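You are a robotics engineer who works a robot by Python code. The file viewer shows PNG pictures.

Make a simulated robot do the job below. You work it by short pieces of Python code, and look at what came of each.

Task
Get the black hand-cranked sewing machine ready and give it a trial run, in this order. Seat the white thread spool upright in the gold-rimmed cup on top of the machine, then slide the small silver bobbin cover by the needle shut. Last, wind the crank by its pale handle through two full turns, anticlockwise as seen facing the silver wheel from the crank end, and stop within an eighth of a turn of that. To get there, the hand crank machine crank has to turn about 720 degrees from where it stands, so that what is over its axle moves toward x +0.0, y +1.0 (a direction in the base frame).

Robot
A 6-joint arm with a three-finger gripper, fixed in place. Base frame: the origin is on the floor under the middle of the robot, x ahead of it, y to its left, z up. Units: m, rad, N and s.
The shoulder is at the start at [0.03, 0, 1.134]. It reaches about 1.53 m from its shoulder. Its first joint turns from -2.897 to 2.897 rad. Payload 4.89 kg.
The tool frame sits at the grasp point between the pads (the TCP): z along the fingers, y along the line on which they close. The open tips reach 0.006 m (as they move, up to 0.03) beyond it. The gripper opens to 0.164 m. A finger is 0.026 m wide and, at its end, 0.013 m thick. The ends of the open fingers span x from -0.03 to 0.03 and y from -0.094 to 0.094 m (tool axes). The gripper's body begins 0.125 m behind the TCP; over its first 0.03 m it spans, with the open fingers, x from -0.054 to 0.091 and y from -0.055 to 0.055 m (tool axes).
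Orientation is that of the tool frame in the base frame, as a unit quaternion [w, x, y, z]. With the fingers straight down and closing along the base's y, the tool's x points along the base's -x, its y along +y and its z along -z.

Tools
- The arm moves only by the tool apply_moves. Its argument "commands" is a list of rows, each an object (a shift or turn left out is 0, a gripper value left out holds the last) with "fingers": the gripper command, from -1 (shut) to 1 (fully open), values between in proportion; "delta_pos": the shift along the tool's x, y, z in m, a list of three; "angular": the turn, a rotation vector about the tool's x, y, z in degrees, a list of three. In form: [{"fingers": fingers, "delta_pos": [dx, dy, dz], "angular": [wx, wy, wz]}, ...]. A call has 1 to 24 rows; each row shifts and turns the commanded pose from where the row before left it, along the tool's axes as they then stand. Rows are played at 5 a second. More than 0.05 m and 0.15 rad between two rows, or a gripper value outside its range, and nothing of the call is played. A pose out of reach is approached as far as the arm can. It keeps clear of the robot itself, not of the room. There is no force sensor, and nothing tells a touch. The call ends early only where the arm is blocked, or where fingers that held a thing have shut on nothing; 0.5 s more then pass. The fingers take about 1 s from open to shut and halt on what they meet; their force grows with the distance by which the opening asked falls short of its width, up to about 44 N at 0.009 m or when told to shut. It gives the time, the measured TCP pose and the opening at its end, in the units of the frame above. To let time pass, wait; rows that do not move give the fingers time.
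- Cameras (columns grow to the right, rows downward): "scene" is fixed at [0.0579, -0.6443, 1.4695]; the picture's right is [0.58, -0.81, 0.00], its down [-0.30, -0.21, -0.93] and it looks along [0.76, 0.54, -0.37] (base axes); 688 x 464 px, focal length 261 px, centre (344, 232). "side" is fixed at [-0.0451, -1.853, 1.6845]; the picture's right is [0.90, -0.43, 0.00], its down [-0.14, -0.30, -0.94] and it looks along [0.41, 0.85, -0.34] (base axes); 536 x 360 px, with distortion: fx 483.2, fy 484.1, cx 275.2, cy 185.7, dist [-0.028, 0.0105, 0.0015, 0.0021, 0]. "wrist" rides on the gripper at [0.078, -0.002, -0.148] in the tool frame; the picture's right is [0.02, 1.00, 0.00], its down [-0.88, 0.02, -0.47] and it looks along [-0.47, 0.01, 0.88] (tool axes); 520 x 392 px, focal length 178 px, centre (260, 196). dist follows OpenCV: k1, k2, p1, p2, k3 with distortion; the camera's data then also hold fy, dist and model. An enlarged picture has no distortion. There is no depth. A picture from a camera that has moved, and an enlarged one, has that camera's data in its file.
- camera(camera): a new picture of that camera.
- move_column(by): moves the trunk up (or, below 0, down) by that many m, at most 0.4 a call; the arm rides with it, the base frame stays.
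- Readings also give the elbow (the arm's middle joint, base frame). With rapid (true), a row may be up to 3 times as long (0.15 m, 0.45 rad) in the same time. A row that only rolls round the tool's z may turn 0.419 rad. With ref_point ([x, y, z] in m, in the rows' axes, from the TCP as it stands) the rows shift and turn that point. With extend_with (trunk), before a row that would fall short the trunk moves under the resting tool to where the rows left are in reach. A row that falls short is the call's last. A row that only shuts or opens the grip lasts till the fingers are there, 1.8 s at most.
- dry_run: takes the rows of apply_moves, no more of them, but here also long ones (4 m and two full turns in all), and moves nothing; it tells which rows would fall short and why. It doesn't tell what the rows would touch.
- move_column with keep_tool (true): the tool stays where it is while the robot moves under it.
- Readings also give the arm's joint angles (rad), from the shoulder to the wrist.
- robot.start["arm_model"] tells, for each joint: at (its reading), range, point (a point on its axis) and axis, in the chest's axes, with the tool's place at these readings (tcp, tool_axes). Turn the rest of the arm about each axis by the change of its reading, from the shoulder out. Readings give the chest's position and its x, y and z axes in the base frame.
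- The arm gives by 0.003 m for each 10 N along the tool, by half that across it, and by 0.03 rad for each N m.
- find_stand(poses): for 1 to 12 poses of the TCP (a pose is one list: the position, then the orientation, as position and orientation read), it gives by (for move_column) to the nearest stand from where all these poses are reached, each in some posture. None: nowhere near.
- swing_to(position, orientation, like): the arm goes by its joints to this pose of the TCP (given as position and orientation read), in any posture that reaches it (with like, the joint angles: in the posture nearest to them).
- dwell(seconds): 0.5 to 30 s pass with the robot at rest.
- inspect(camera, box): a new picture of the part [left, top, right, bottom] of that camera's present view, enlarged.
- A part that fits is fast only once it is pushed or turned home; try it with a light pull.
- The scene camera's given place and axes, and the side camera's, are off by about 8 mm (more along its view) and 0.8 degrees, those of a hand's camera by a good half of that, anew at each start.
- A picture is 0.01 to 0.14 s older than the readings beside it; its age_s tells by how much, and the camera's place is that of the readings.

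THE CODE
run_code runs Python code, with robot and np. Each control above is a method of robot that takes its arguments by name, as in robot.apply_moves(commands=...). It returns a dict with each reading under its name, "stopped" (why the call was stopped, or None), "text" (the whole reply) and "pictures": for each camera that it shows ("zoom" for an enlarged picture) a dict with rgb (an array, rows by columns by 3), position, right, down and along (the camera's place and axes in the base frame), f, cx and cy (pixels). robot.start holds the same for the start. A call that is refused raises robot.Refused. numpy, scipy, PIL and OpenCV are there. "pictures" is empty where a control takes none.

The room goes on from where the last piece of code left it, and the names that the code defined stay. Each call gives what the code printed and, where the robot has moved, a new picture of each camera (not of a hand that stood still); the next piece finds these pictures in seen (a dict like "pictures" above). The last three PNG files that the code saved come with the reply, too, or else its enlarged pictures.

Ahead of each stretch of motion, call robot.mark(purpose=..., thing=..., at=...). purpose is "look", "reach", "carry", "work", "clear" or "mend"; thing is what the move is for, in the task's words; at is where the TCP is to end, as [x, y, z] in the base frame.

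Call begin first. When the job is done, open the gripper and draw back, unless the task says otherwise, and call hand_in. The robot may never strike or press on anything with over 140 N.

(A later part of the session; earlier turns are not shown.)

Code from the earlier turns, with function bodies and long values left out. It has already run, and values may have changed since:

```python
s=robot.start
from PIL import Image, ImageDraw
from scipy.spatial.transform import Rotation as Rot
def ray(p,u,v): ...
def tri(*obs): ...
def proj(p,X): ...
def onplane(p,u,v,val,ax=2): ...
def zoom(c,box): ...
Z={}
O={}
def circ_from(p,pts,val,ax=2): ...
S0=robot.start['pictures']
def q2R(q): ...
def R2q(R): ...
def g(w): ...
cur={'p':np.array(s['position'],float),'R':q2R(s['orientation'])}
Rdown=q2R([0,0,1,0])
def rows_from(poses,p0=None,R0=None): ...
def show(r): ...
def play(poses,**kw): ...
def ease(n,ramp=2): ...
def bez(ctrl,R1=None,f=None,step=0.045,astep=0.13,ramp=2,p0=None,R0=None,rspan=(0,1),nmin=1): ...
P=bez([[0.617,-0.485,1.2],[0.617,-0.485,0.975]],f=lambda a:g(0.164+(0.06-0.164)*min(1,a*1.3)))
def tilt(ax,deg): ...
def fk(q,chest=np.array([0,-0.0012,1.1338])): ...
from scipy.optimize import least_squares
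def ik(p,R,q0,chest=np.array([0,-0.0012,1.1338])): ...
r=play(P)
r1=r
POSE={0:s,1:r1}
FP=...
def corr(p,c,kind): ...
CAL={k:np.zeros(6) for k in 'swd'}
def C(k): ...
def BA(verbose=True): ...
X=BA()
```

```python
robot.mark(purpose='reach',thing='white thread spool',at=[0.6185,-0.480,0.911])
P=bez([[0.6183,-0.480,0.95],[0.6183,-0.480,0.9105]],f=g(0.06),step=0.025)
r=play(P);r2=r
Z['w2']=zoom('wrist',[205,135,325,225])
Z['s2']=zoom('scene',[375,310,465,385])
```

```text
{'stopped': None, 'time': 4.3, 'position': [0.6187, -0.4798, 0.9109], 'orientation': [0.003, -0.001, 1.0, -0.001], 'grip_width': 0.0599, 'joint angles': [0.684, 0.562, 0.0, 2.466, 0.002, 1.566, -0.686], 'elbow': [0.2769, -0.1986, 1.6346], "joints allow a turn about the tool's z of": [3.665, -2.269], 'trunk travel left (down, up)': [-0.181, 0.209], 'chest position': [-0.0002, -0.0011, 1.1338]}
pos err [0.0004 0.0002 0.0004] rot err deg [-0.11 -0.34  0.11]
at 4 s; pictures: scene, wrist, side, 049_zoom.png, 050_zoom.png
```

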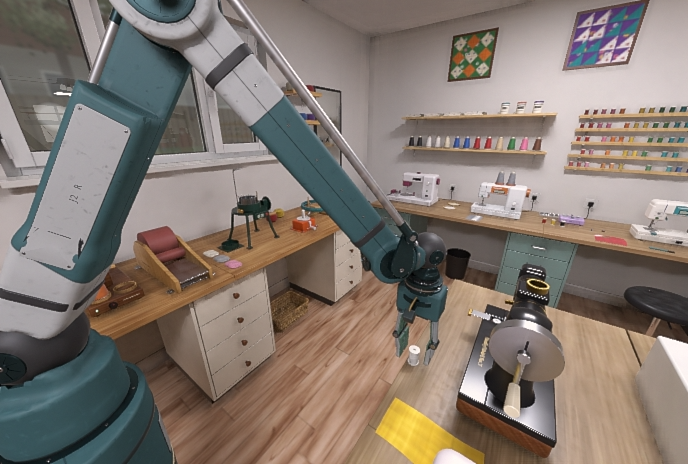

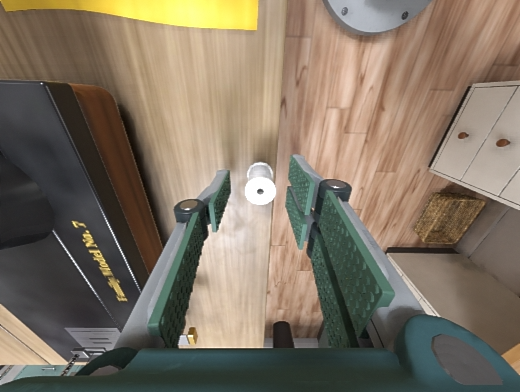

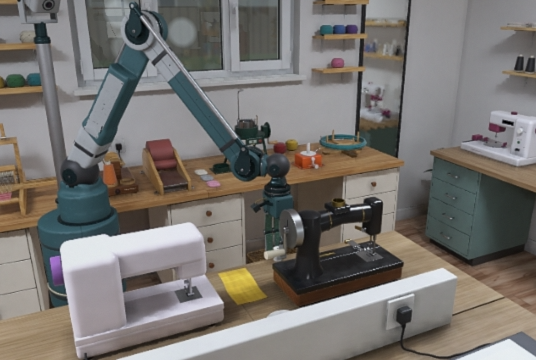

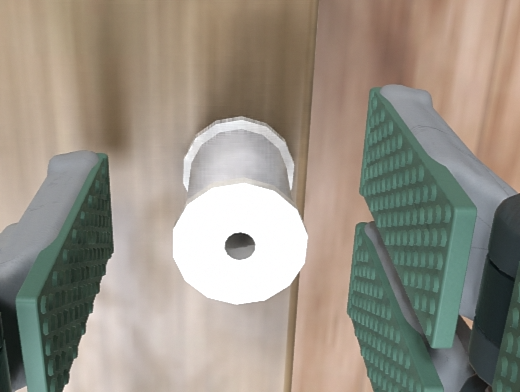

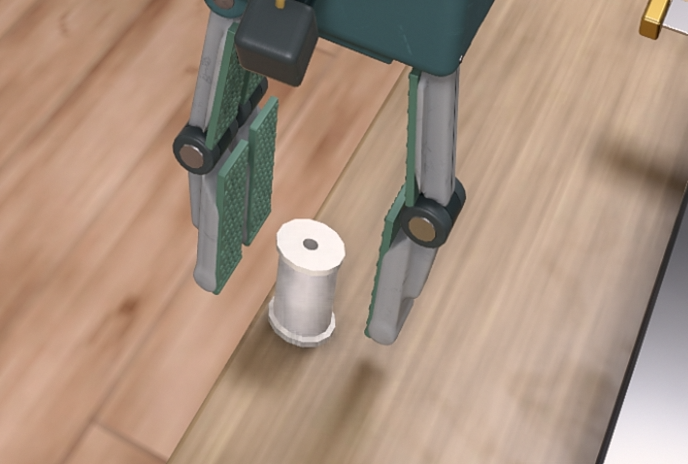

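```python
r=play([(cur['p'],cur['R'],g(0.022))]);r3=r
Z['w3']=zoom('wrist',[205,135,325,225])
Z['s3']=zoom('scene',[375,310,465,385])
```

```text
{'stopped': None, 'time': 5.2, 'position': [0.6188, -0.48, 0.9108], 'orientation': [0.0, -0.001, 1.0, 0.003], 'grip_width': 0.0289, 'joint angles': [0.686, 0.565, 0.0, 2.464, 0.003, 1.574, -0.688], 'elbow': [0.2757, -0.2034, 1.6351], "joints allow a turn about the tool's z of": [3.665, -2.269], 'trunk travel left (down, up)': [-0.181, 0.209], 'chest position': [-0.0001, -0.0012, 1.1338]}
pos err [0.0005 0.     0.0003] rot err deg [0.34 0.   0.11]
at 5 s; pictures: scene, wrist, side, 053_zoom.png, 054_zoom.png
```

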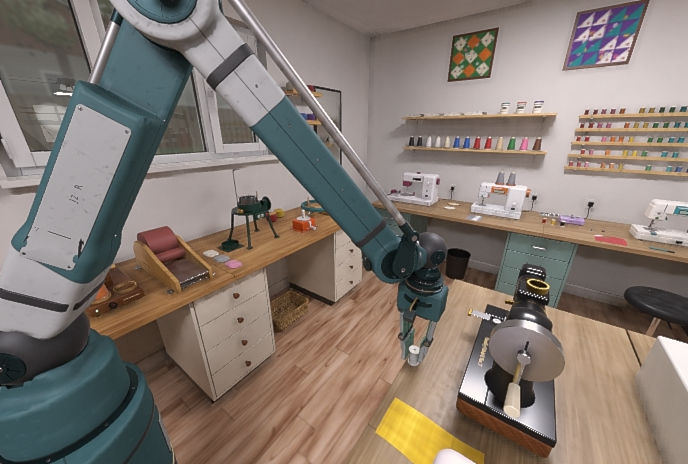

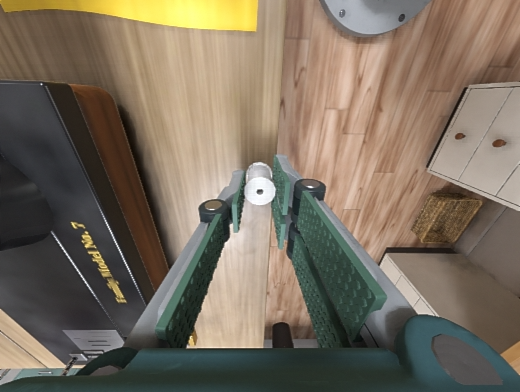

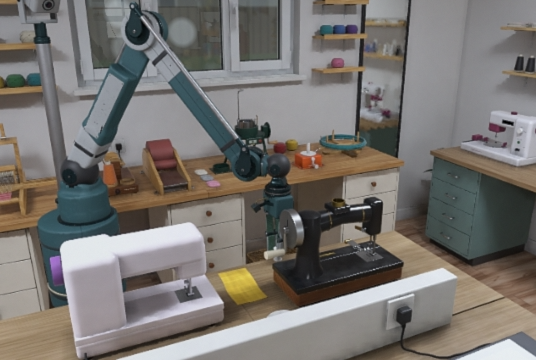

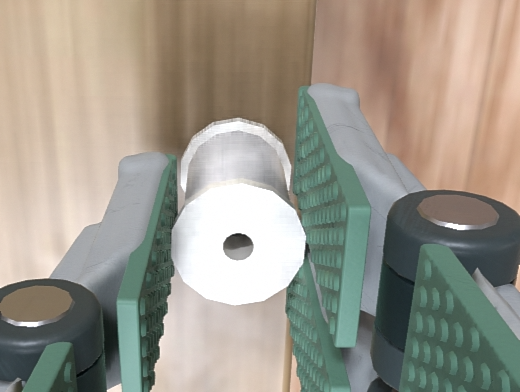

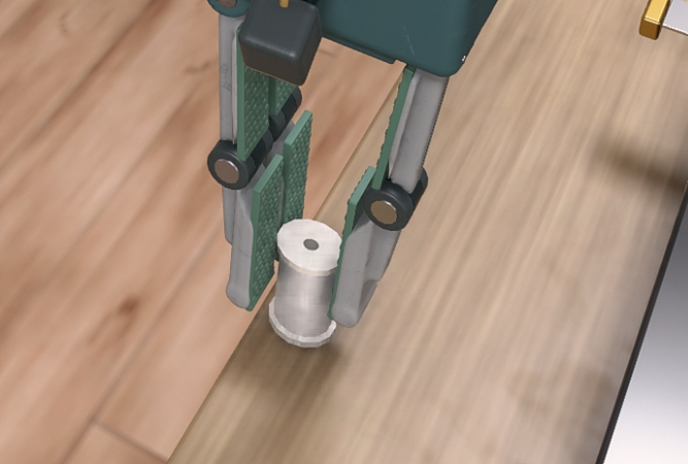

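```python
robot.mark(purpose='carry',thing='white thread spool',at=[0.7144,-0.7049,1.185])
P=bez([[0.6183,-0.480,1.25],[0.70,-0.67,1.34],[0.7144,-0.7049,1.213]],f=None,step=0.042,ramp=3)
print(np.array([p[0] for p in P]).round(3))
assert all(p[0][2]>1.21 for p in P if p[0][1]<-0.60)
r=play(P);r4=r
Z['w4']=zoom('wrist',[215,135,305,215])
Z['s4']=zoom('scene',[495,235,595,310])
Z['d4']=zoom('side',[305,168,375,218])
```

```text
[[ 0.618 -0.48   0.921]
 [ 0.619 -0.481  0.941]
 [ 0.619 -0.482  0.971]
 [ 0.621 -0.486  1.011]
 [ 0.624 -0.492  1.051]
 [ 0.628 -0.501  1.09 ]
 [ 0.633 -0.514  1.128]
 [ 0.639 -0.529  1.165]
 [ 0.648 -0.548  1.199]
 [ 0.658 -0.572  1.23 ]
 [ 0.671 -0.602  1.254]
 [ 0.685 -0.637  1.267]
 [ 0.701 -0.673  1.26 ]
 [ 0.709 -0.693  1.24 ]
 [ 0.713 -0.702  1.223]
 [ 0.714 -0.705  1.213]]
{'stopped': None, 'time': 8.7, 'position': [0.7135, -0.7058, 1.2136], 'orientation': [0.0, 0.0, 1.0, 0.0], 'grip_width': 0.0289, 'joint angles': [0.801, 0.623, 0.0, 1.765, 0.002, 1.571, -0.803], 'elbow': [0.2688, -0.2494, 1.613], "joints allow a turn about the tool's z of": [3.665, -2.094], 'trunk travel left (down, up)': [-0.181, 0.209], 'chest position': [0.0, -0.0012, 1.1338]}
pos err [-0.0009 -0.0009  0.0006] rot err deg [0. 0. 0.]
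at 9 s; pictures: scene, wrist, side, 057_zoom.png, 058_zoom.png, 059_zoom.png
```

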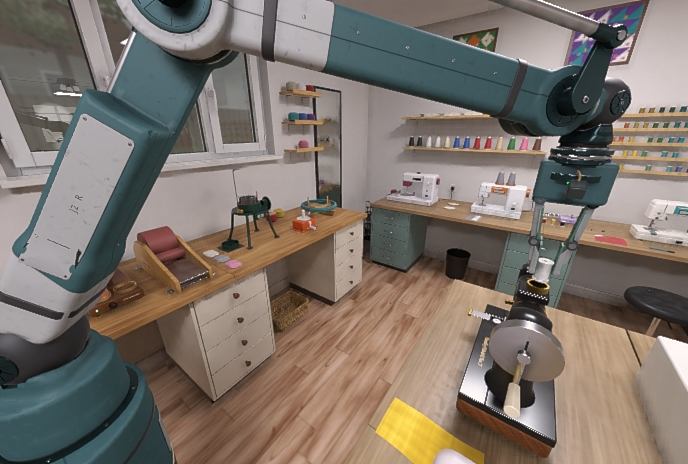

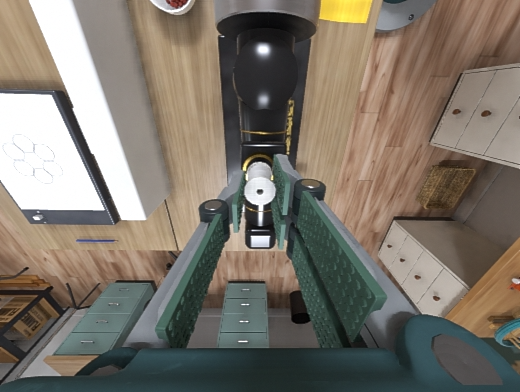

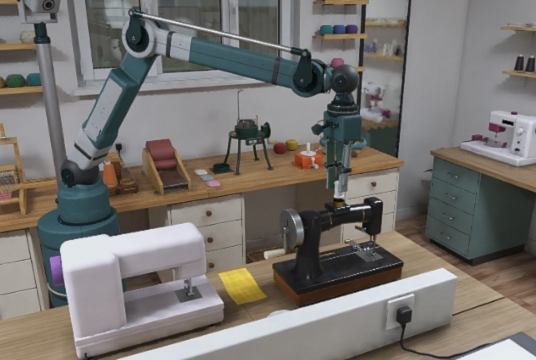

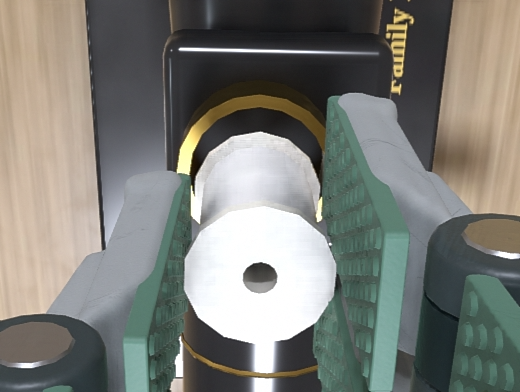

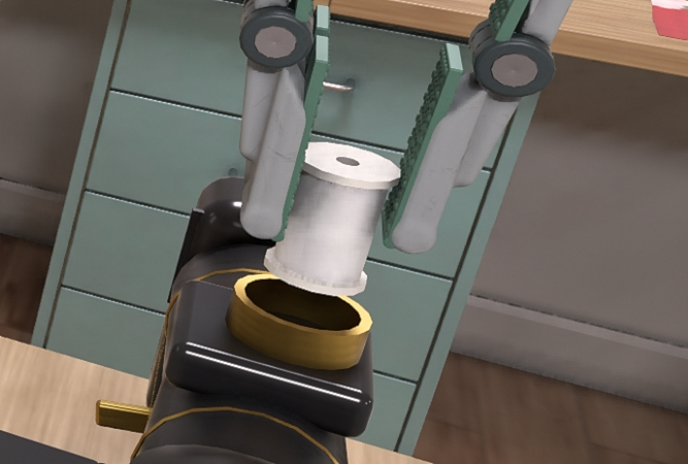

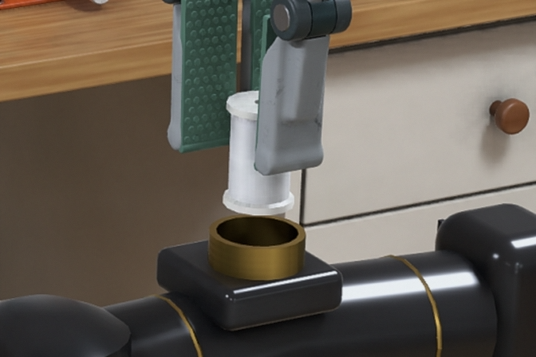

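```python
print('spool top',tri((C('w4'),260,277),(C('s4'),348,161)))
print('spool bottom flange',tri((C('d4'),258.5,202),(C('s4'),315.5,271)))
print('cup',tri((C('d4'),257.5,232),(C('s4'),303,304)))
print('cup w',circ_from(C('w4'),[(177,170),(196,123),(225,100),(258,94),(290,101),(320,122)],1.149))
print('spoolbot w',circ_from(C('w4'),[(194,187),(207,156),(232,137),(260,131),(289,140),(312,162),(321,190)],1.1635))
def overlay(k,circles,name,sc=2,pts=()):
    p=C(k);im=Image.fromarray(np.array(p['rgb'],np.uint8));im=im.resize((im.width*sc,im.height*sc),Image.LANCZOS);d=ImageDraw.Draw(im)
    for c,rr,ax,col in circles:
        t=np.linspace(0,2*np.pi,80);idx=[i for i in range(3) if i!=ax];Pn=np.tile(np.array(c,float),(80,1));Pn[:,idx[0]]+=rr*np.cos(t);Pn[:,idx[1]]+=rr*np.sin(t)
        d.line([tuple(proj(p,q)*sc) for q in Pn],fill=col,width=1)
    for q in pts:
        u,v=proj(p,q)*sc;d.ellipse([u-3,v-3,u+3,v+3],outline='red')
    im.save(name)
tp=np.array(r4['position'])
cs=[(X['cup_top'],0.017,2,'red'),(X['cup_top'],0.0207,2,'red'),(tp-[0,0,0.0503],0.015,2,'blue'),(tp-[0,0,0.0056],0.015,2,'blue'),([tp[0],tp[1],1.149],0.015,2,'lime'),(X['cup_top']-[0,0,0.015],0.0207,2,'cyan')]
for k in('w4','s4','d4'):overlay(k,cs,k+'.png')
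```

```text
spool top (array([ 0.7135, -0.7047,  1.2076]), [0.0002, 0.0002])
spool bottom flange (array([ 0.7139, -0.7056,  1.1629]), [0.0005, 0.0005])
cup (array([ 0.7144, -0.705 ,  1.1489]), [0.0003, 0.0003])
cup w (array([ 0.7143, -0.7046]), np.float64(0.0202), array([ 0.0001, -0.0002,  0.0002,  0.0001, -0.0001,  0.    ]))
spoolbot w (array([ 0.7138, -0.7048]), np.float64(0.015), array([ 0.    , -0.    , -0.0001,  0.0002, -0.0001, -0.0001,  0.0001]))
at 9 s; pictures: w4.png, s4.png, d4.png
```

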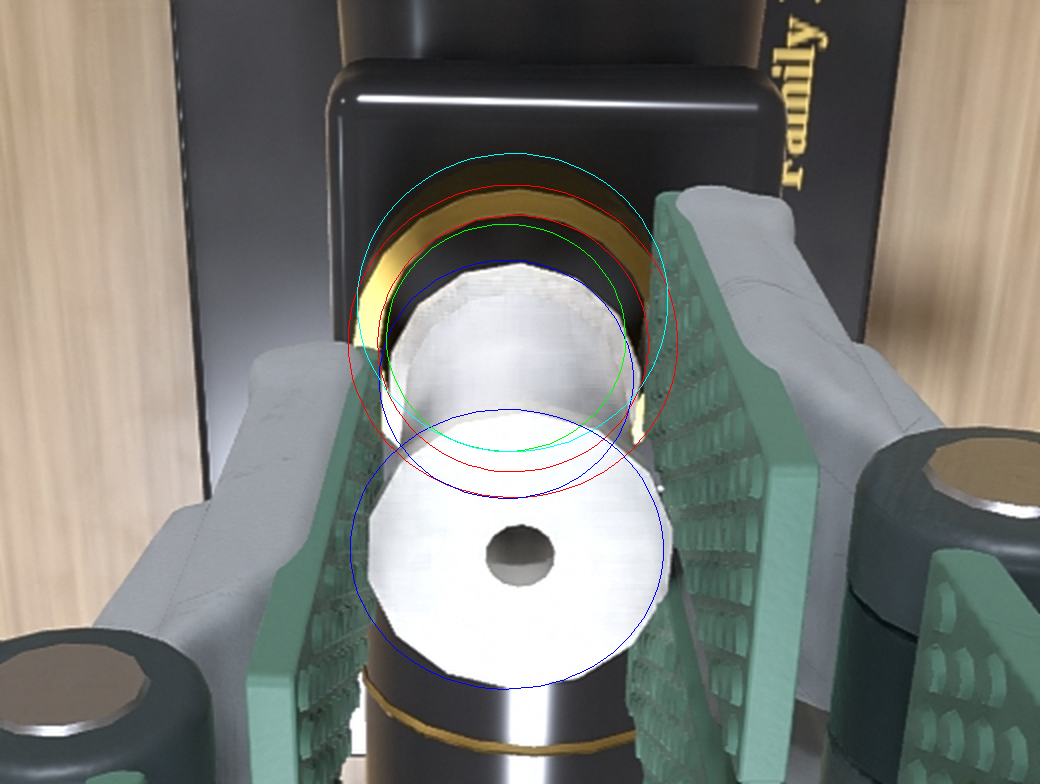

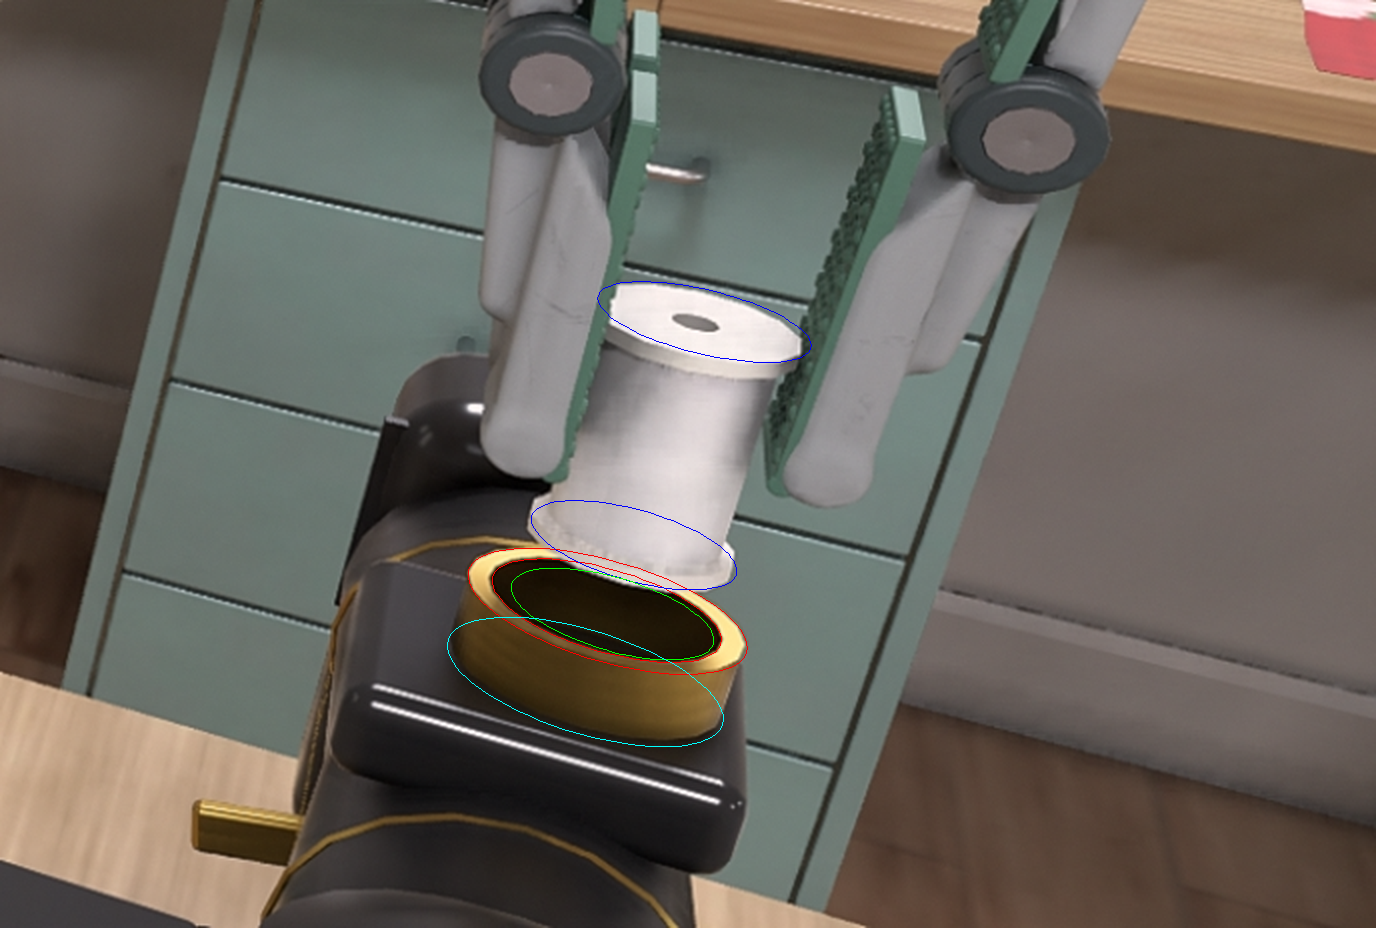

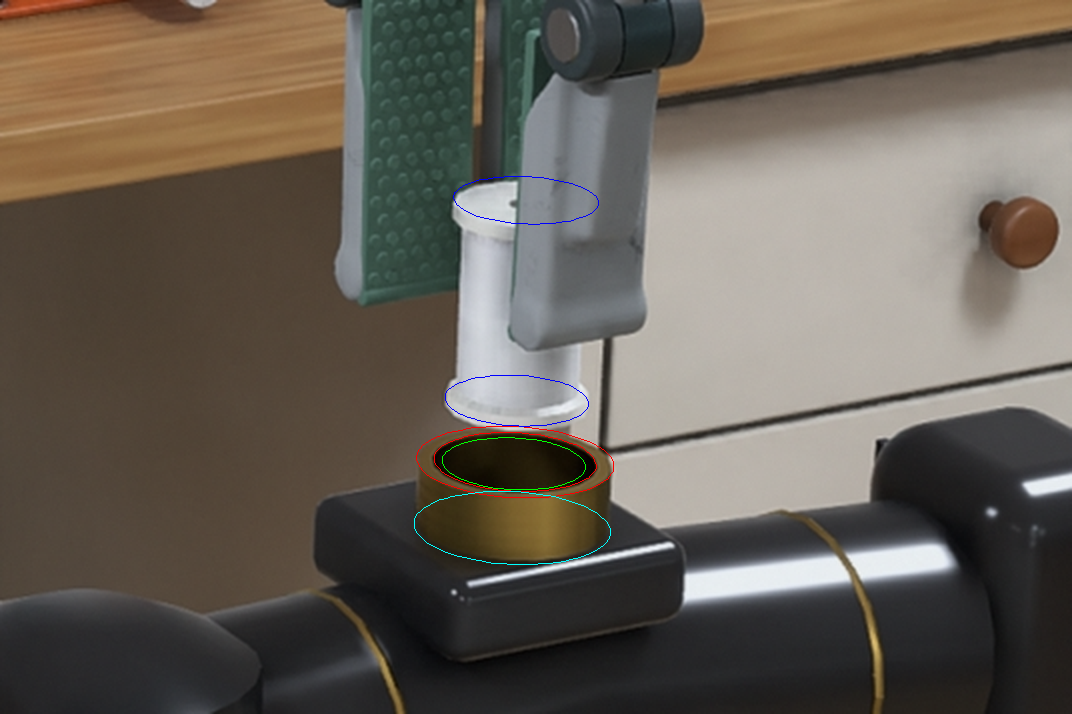

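```python
robot.mark(purpose='carry',thing='white thread spool',at=[0.7147,-0.7049,1.184])
P=bez([[0.7147,-0.7049,1.205],[0.7147,-0.7049,1.1835]],f=None,step=0.008,ramp=2)
r=play(P);r5=r
Z['w5']=zoom('wrist',[215,135,305,215])
Z['s5']=zoom('scene',[495,235,595,310])
Z['d5']=zoom('side',[305,168,375,218])
```

```text
{'stopped': None, 'time': 10.1, 'position': [0.7144, -0.7049, 1.1869], 'orientation': [0.0, 0.0, 1.0, 0.0], 'grip_width': 0.0289, 'joint angles': [0.801, 0.634, 0.0, 1.81, 0.002, 1.569, -0.803], 'elbow': [0.2745, -0.2507, 1.6145], "joints allow a turn about the tool's z of": [3.665, -2.094], 'trunk travel left (down, up)': [-0.181, 0.209], 'chest position': [-0.0003, -0.001, 1.1339]}
pos err [-0.0003  0.      0.0034] rot err deg [0. 0. 0.]
at 10 s; pictures: scene, wrist, side, 062_zoom.png, 063_zoom.png, 064_zoom.png
```

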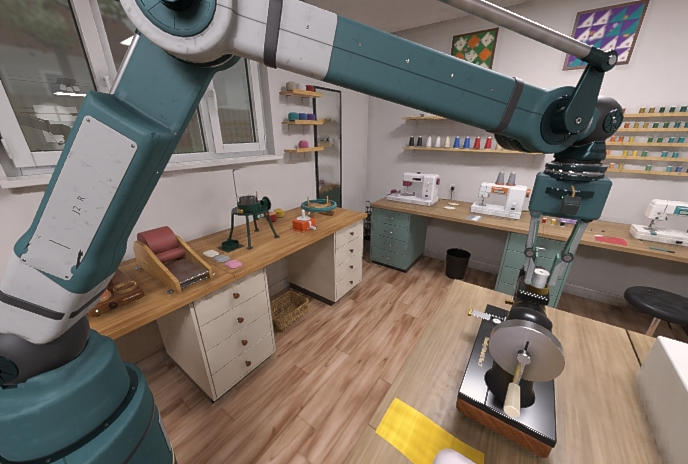

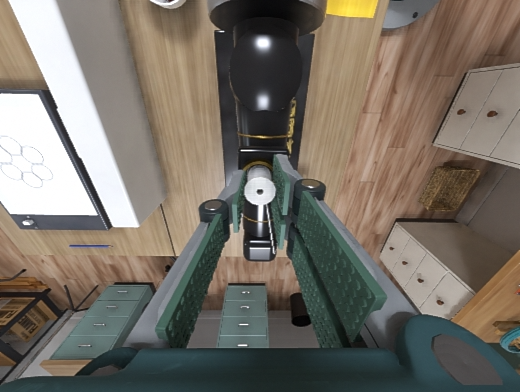

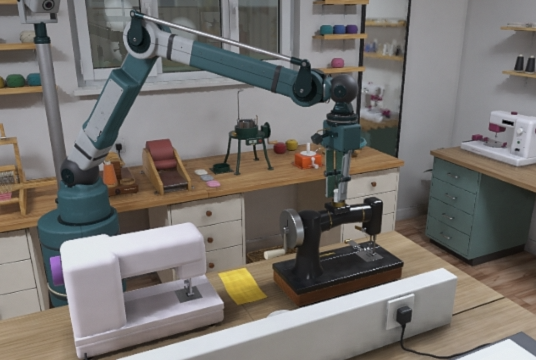

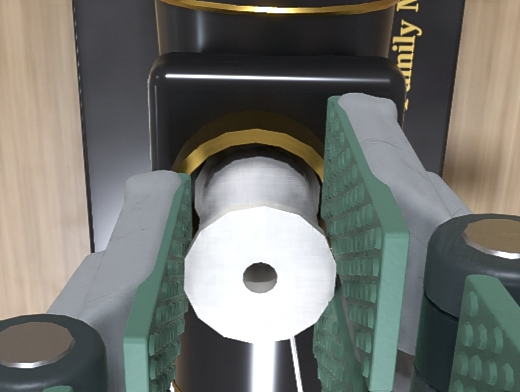

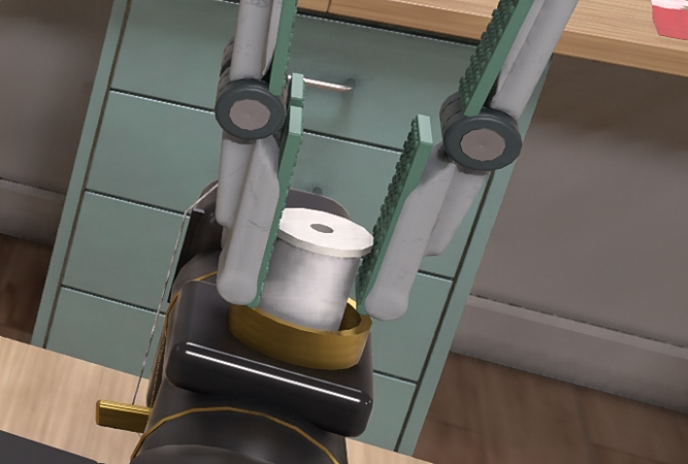

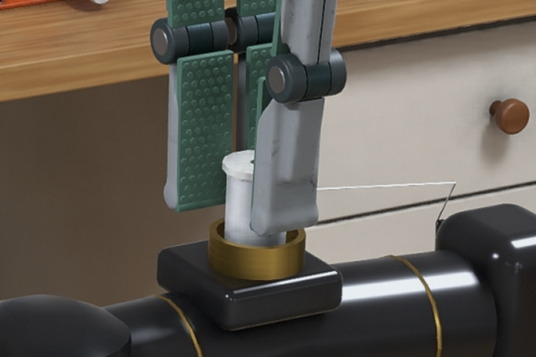

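```python
print('tab near face',[onplane(C('s_cov'),u,v,0.8345,0) for u,v in[(131,179),(125,204),(152,211),(158,186)]])
print('tab w',[onplane(C('w_cov'),u,v,0.931) for u,v in[(397,166),(412,165),(419,223),(403,223)]])
print('slot end',onplane(C('w_cov'),197,164,0.9294),onplane(C('w_cov'),210,228,0.9294),'cover in',onplane(C('w_cov'),277,169,0.9294),'edge',onplane(C('w_cov'),316,164,0.9294),onplane(C('s_cov'),274,232,0.9294),onplane(C('s_cov'),472,240,0.9294))
print('lever tip',tri((C('s_cov'),494,48),(C('d_cov'),178,5)))
Rc=tilt([1,0,0],-25)
Pa=[(cur['p']+[0,0,0.002],Rdown,g(0.055))]
Pb=bez([[0.7147,-0.7049,1.33],[0.80,-0.56,1.36],[0.849,-0.50,1.12],[0.849,-0.528,0.947]],R1=Rc,f=lambda a:g(0.055*(1-np.clip((a-0.25)/0.4,0,1))),step=0.045,ramp=3,p0=Pa[0][0],rspan=(0.15,0.85))
for p in Pb:print(p[0].round(3),round(p[2],2))
print(robot.dry_run(commands=rows_from(Pa+Pb+[([0.849,-0.59,0.947],Rc,None)]))['text'])
```

```text
tab near face [array([ 0.8345, -0.5695,  0.9295]), array([ 0.8345, -0.5693,  0.9195]), array([ 0.8345, -0.5773,  0.9205]), array([ 0.8345, -0.5774,  0.9304])]
tab w [array([ 0.8331, -0.5765,  0.931 ]), array([ 0.8325, -0.5698,  0.931 ]), array([ 0.8611, -0.5702,  0.931 ]), array([ 0.8612, -0.5773,  0.931 ])]
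slot end [ 0.8344 -0.6646  0.9294] [ 0.866  -0.6645  0.9294] cover in [ 0.8362 -0.6299  0.9294] edge [ 0.8335 -0.6124  0.9294] [ 0.8334 -0.6116  0.9294] [ 0.8652 -0.6624  0.9294]
lever tip (array([ 0.8166, -0.6545,  1.0255]), [0.0006, 0.0006])
[ 0.715 -0.705  1.196] -0.33
[ 0.716 -0.702  1.216] -0.33
[ 0.722 -0.693  1.246] -0.33
[ 0.736 -0.669  1.276] -0.33
[ 0.757 -0.635  1.285] -0.36
[ 0.779 -0.603  1.27 ] -0.49
[ 0.796 -0.578  1.242] -0.62
[ 0.81  -0.558  1.208] -0.75
[ 0.822 -0.544  1.171] -0.88
[ 0.831 -0.533  1.132] -1.0
[ 0.838 -0.526  1.092] -1.0
[ 0.843 -0.523  1.05 ] -1.0
[ 0.847 -0.522  1.009] -1.0
[ 0.848 -0.524  0.978] -1.0
[ 0.849 -0.526  0.957] -1.0
[ 0.849 -0.528  0.947] -1.0
every row is in reach
at 10 s; pictures: scene, wrist, side
```

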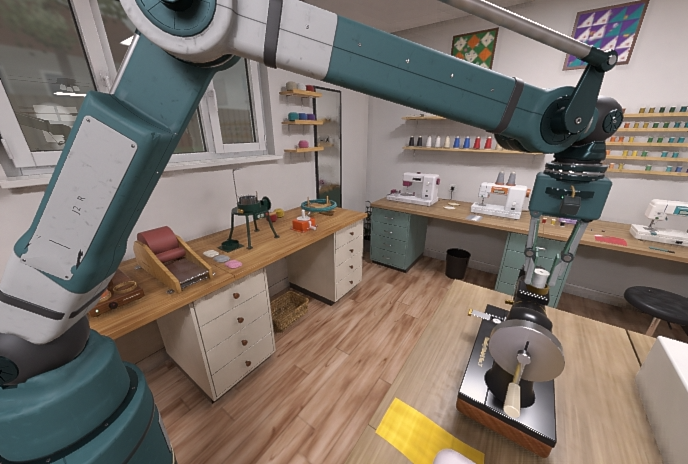

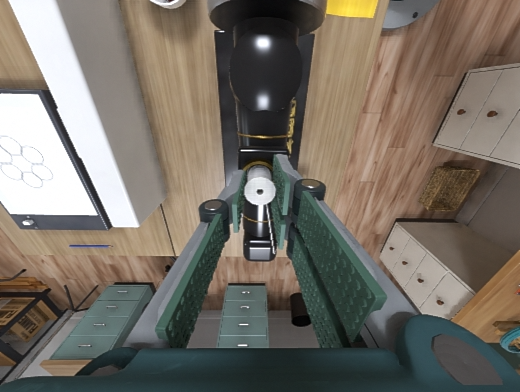

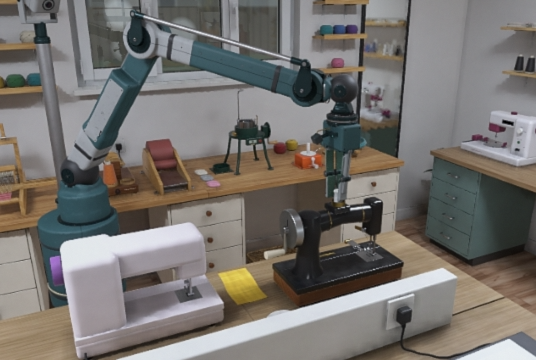

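```python
robot.mark(purpose='clear',thing='white thread spool',at=[0.7147,-0.7049,1.184])
r=play([(cur['p'],cur['R'],g(0.055))])
assert r['grip_width']>0.045
robot.mark(purpose='reach',thing='silver bobbin cover',at=[0.8485,-0.528,0.946])
Pb=bez([[0.7147,-0.7049,1.33],[0.80,-0.56,1.36],[0.8485,-0.50,1.12],[0.8485,-0.528,0.946]],R1=Rc,f=lambda a:g(0.055*(1-np.clip((a-0.25)/0.4,0,1))),step=0.045,ramp=3,rspan=(0.15,0.85))
r=play(Pb);r6=r
Z['w6']=zoom('wrist',[170,120,310,230])
Z['s6']=zoom('scene',[435,280,525,345])
Z['d6']=zoom('side',[310,185,400,265])
```

```text
{'stopped': None, 'time': 11.1, 'position': [0.7141, -0.706, 1.1855], 'orientation': [0.0, 0.0, 1.0, 0.0], 'grip_width': 0.0544, 'joint angles': [0.801, 0.634, 0.0, 1.813, 0.002, 1.569, -0.803], 'elbow': [0.2745, -0.2507, 1.6145], "joints allow a turn about the tool's z of": [3.665, -2.094], 'trunk travel left (down, up)': [-0.181, 0.209], 'chest position': [-0.0001, -0.0012, 1.1338]}
pos err [-0.0006 -0.0011  0.002 ] rot err deg [0. 0. 0.]
{'stopped': None, 'time': 14.8, 'position': [0.8471, -0.5279, 0.9457], 'orientation': [0.0, 0.0, 0.976, -0.219], 'grip_width': 0.0, 'joint angles': [0.456, 0.737, 0.0, 2.286, -0.4, 1.382, -0.419], 'elbow': [0.3863, -0.1758, 1.5725], "joints allow a turn about the tool's z of": [3.316, -2.443], 'trunk travel left (down, up)': [-0.181, 0.209], 'chest position': [-0.0002, -0.0012, 1.1338]}
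pos err [-0.0014  0.0001 -0.0003] rot err deg [-0.29  0.    0.  ]
at 15 s; pictures: scene, wrist, side, 070_zoom.png, 071_zoom.png, 072_zoom.png
```

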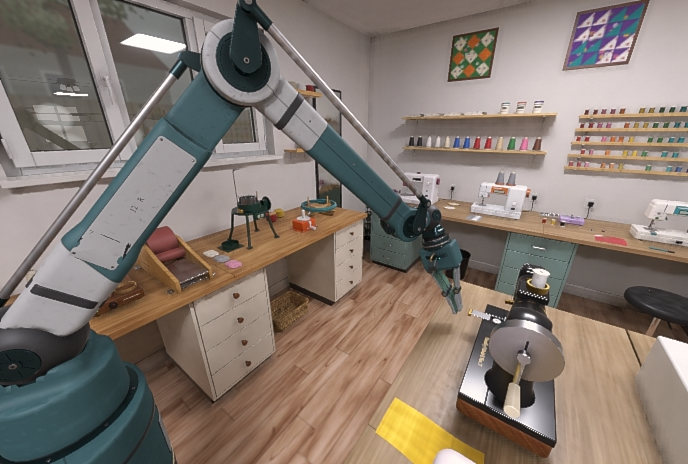

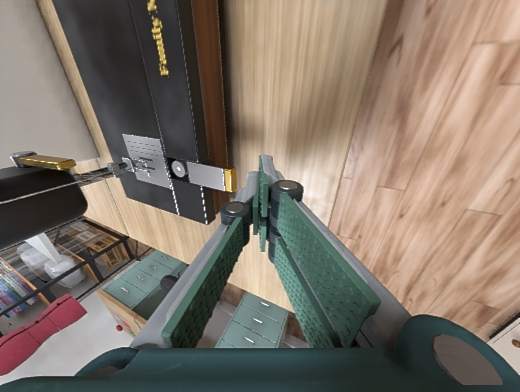

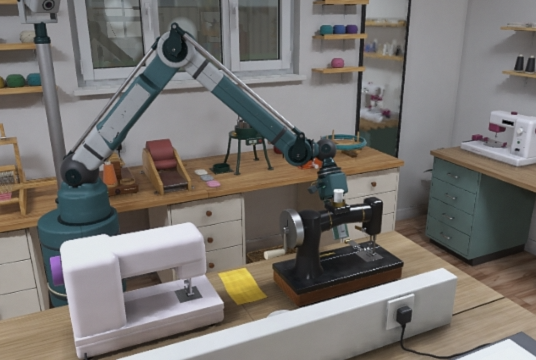

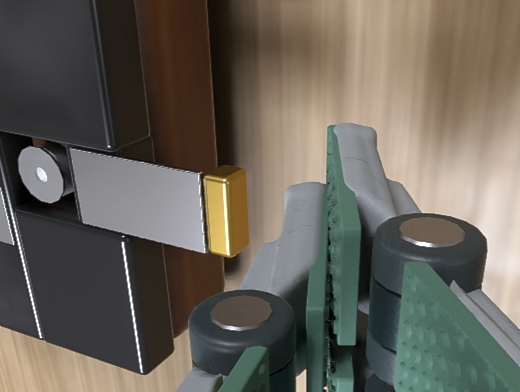

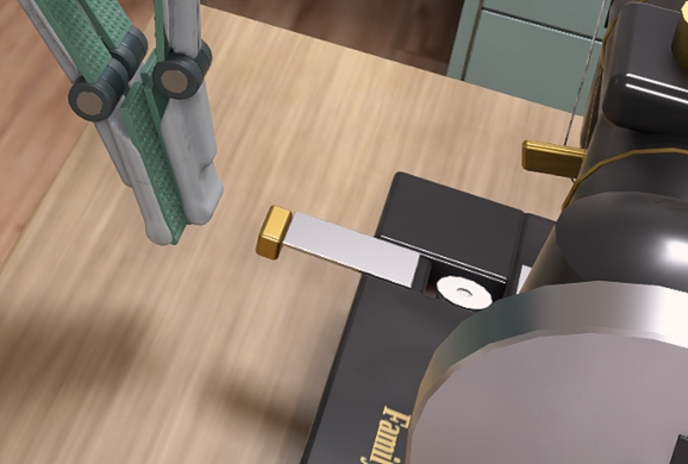

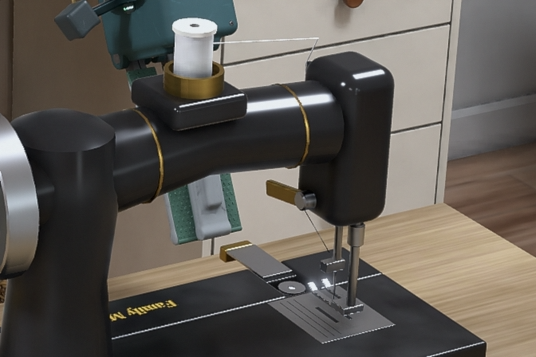

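```python
print([onplane(C('s6'),u,v,0.8345,0) for u,v in[(210,213),(206,221),(197,224),(188,223),(203,172)]])
print('tab',[onplane(C('s6'),u,v,0.8345,0) for u,v in[(261,233),(257,254)]])
print('cover in',tri((C('w6'),71,149),(C('s6'),411,289)),'out',tri((C('w6'),200,173),(C('s6'),283,242)))
print('slot end',onplane(C('w6'),17,209,0.9294),onplane(C('w6'),82,221,0.9294),onplane(C('w6'),127,236,0.9294),onplane(C('w6'),208,252,0.9294))
```

```text
[array([ 0.8345, -0.5478,  0.9323]), array([ 0.8345, -0.5468,  0.9274]), array([ 0.8345, -0.5434,  0.9243]), array([ 0.8345, -0.5397,  0.9231]), array([ 0.8345, -0.5418,  0.9519])]
tab [array([ 0.8345, -0.5693,  0.9313]), array([ 0.8345, -0.5695,  0.9199])]
cover in (array([ 0.8377, -0.6292,  0.9275]), [0.0, 0.0]) out (array([ 0.8373, -0.578 ,  0.9283]), [0.0004, 0.0004])
slot end [ 0.8642 -0.659   0.9294] [ 0.8625 -0.6279  0.9294] [ 0.864  -0.6086  0.9294] [ 0.8626 -0.5761  0.9294]
at 15 s; pictures: none, as the robot has not moved
```

```python
robot.mark(purpose='work',thing='silver bobbin cover',at=[0.8495,-0.5845,0.9415])
P=bez([[0.8495,-0.534,0.9415],[0.8495,-0.536,0.9415],[0.8495,-0.545,0.9415],[0.8495,-0.5845,0.9415]],step=0.010,ramp=2)
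print(np.array([p[0] for p in P]).round(4))
r=play(P);r7=r
Z['w7']=zoom('wrist',[170,120,310,230])
Z['s7']=zoom('scene',[450,285,530,345])
Z['d7']=zoom('side',[335,225,395,265])
```

```text
[[ 0.8489 -0.5306  0.9442]
 [ 0.8494 -0.5366  0.9421]
 [ 0.8495 -0.5461  0.9416]
 [ 0.8495 -0.5557  0.9415]
 [ 0.8495 -0.5653  0.9415]
 [ 0.8495 -0.5749  0.9415]
 [ 0.8495 -0.5813  0.9415]
 [ 0.8495 -0.5845  0.9415]]
{'stopped': None, 'time': 16.5, 'position': [0.85, -0.5809, 0.9422], 'orientation': [0.0, 0.0, 0.976, -0.216], 'grip_width': 0.0, 'joint angles': [0.508, 0.773, 0.0, 2.257, -0.384, 1.367, -0.469], 'elbow': [0.394, -0.2037, 1.5595], "joints allow a turn about the tool's z of": [3.491, -2.443], 'trunk travel left (down, up)': [-0.181, 0.209], 'chest position': [-0.0003, -0.0007, 1.1338]}
pos err [0.0005 0.0036 0.0007] rot err deg [0.04 0.   0.  ]
at 17 s; pictures: scene, wrist, side, 075_zoom.png, 076_zoom.png, 077_zoom.png
```

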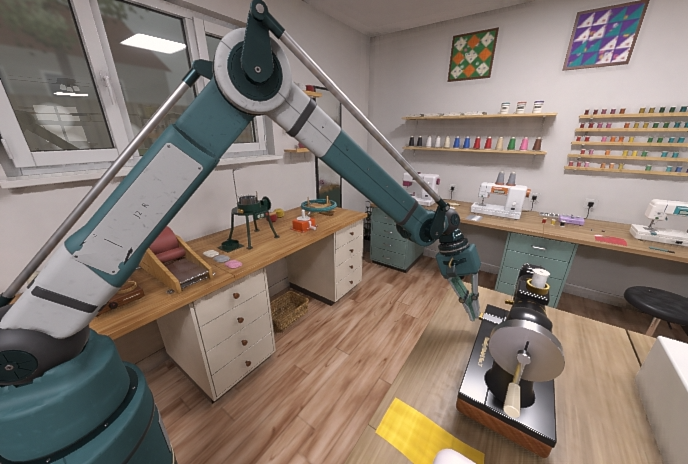

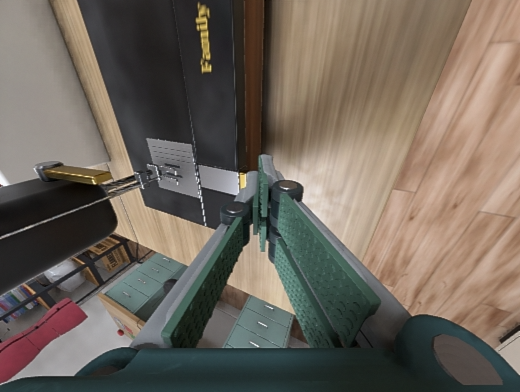

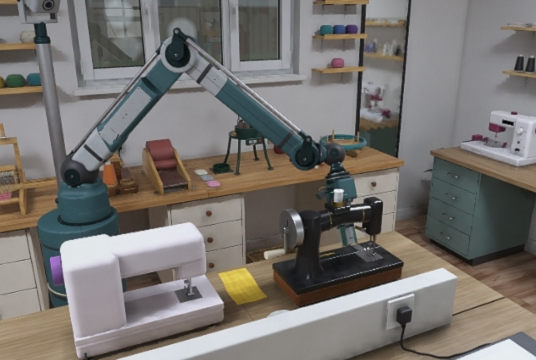

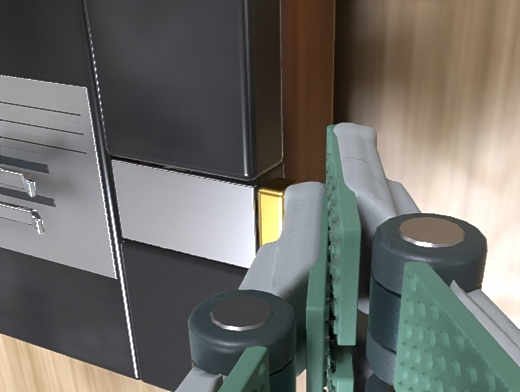

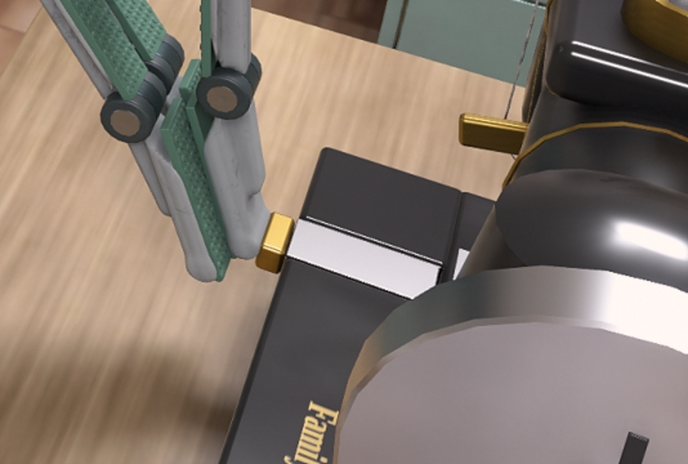

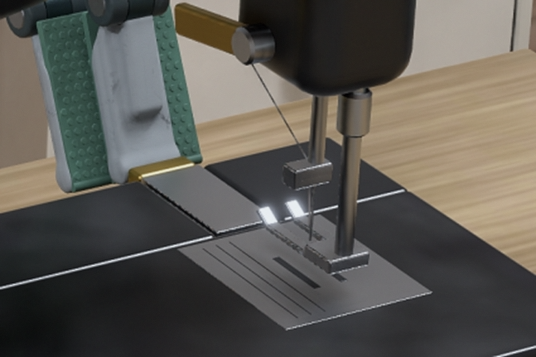

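```python
Z['w7b']=zoom('wrist',[180,155,235,197])
Z['s_cr2']=zoom('scene',[485,335,555,425])
Z['d_cr2']=zoom('side',[258,215,308,265])
print(onplane(C('s7'),430,289,0.9294),onplane(C('s7'),440,266,0.9294),onplane(C('s7'),288,255,0.9294))
```

```text
[ 0.8462 -0.6594  0.9294] [ 0.8637 -0.661   0.9294] [ 0.8358 -0.6108  0.9294]
at 17 s; pictures: 079_zoom.png, 080_zoom.png, 081_zoom.png
```

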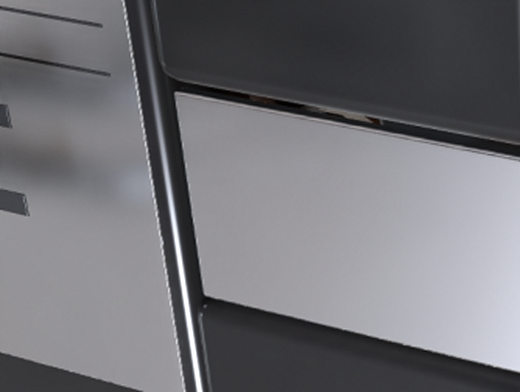

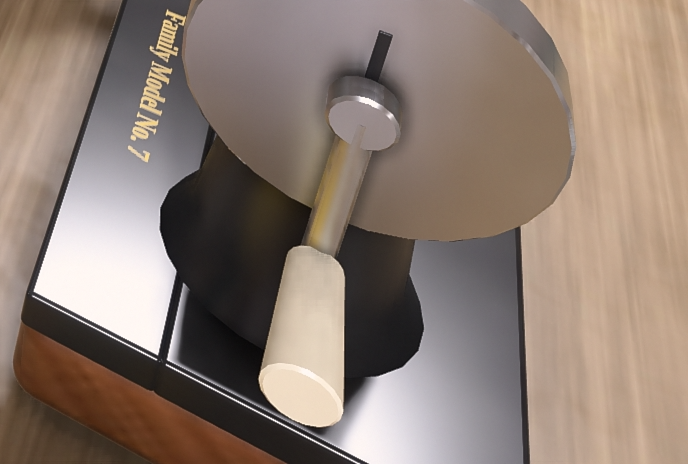

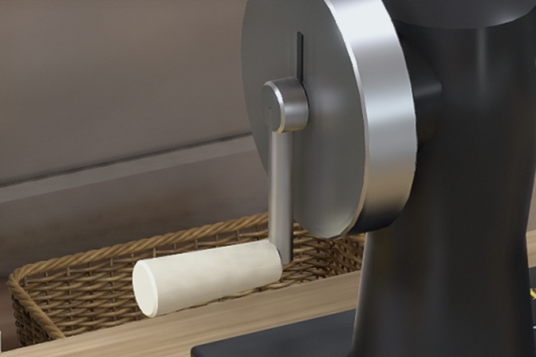

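```python
hub,e=tri((C('s_cr2'),364,125),(C('d_cr2'),272,108));print('hub',hub,e)
he,e=tri((C('s_cr2'),301,397),(C('d_cr2'),144.5,289));print('handle end',he,e)
hr,e=tri((C('s_cr2'),316,266),(C('d_cr2'),272,261));print('handle root',hr,e)
print('mark top',tri((C('s_cr2'),385,33),(C('d_cr2'),299,33)))
for xw in(0.543,0.546):
    print('wheel s',circ_from(C('s_cr'),[(175,140),(195,205),(250,257),(330,283),(375,287),(440,277),(470,252),(486,205),(470,165),(437,115),(380,78),(320,62),(260,59),(215,72)],xw,0))
    print('wheel d',circ_from(C('d_cr'),[(213,110),(218,70),(236,52),(262,63),(285,100),(300,150),(304,195),(297,232),(280,246),(260,243),(222,170)],xw,0))
print('end circle',circ_from(C('s_cr2'),[(259,381),(285,363),(320,372),(343,405),(320,427),(280,413)],he[0]+0.001,0))
print('root circle',circ_from(C('s_cr2'),[(287,255),(300,245),(330,251),(345,270)],hr[0],0))
cs=[(hub,0.0125,0,'red'),(he,0.0125,0,'red'),(hr,0.0105,0,'red'),([0.545,hub[1],hub[2]],0.066,0,'lime'),([0.569,hub[1],hub[2]],0.066,0,'lime')]
for k in('s_cr','d_cr','w_cr'):overlay(k,cs,k+'.png')
```

```text
hub [ 0.5312 -0.7004  1.0853] [0.0002, 0.0002]
handle end [ 0.4733 -0.7002  1.0155] [0.0001, 0.0001]
handle root [ 0.5318 -0.7001  1.0153] [0.0005, 0.0005]
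mark top (array([ 0.5438, -0.6994,  1.116 ]), [0.0003, 0.0003])
wheel s (array([-0.6986,  1.086 ]), np.float64(0.0583), array([-0.0025,  0.0013,  0.0035, -0.0005, -0.0016, -0.0006, -0.001 ,
       -0.    , -0.001 ,  0.0019,  0.0021,  0.    , -0.0006, -0.0013]))
wheel d (array([-0.704 ,  1.0868]), np.float64(0.057), array([ 0.0002,  0.0019,  0.0002, -0.0007, -0.0011, -0.0004,  0.0008,
        0.0013, -0.0007,  0.0004, -0.0019]))
wheel s (array([-0.699 ,  1.0836]), np.float64(0.0586), array([-0.0025,  0.0013,  0.0035, -0.0006, -0.0016, -0.0006, -0.001 ,
        0.    , -0.001 ,  0.0019,  0.0022, -0.    , -0.0006, -0.0013]))
wheel d (array([-0.6981,  1.0837]), np.float64(0.0573), array([ 0.0002,  0.0019,  0.0003, -0.0008, -0.0011, -0.0004,  0.0008,
        0.0012, -0.0007,  0.0004, -0.0019]))
end circle (array([-0.7001,  1.0156]), np.float64(0.0124), array([-0.0003, -0.0007,  0.001 , -0.0006, -0.0002,  0.0006]))
root circle (array([-0.7002,  1.0164]), np.float64(0.0091), array([ 0.0002, -0.0004,  0.0003, -0.0002]))
at 17 s; pictures: s_cr.png, d_cr.png, w_cr.png
```

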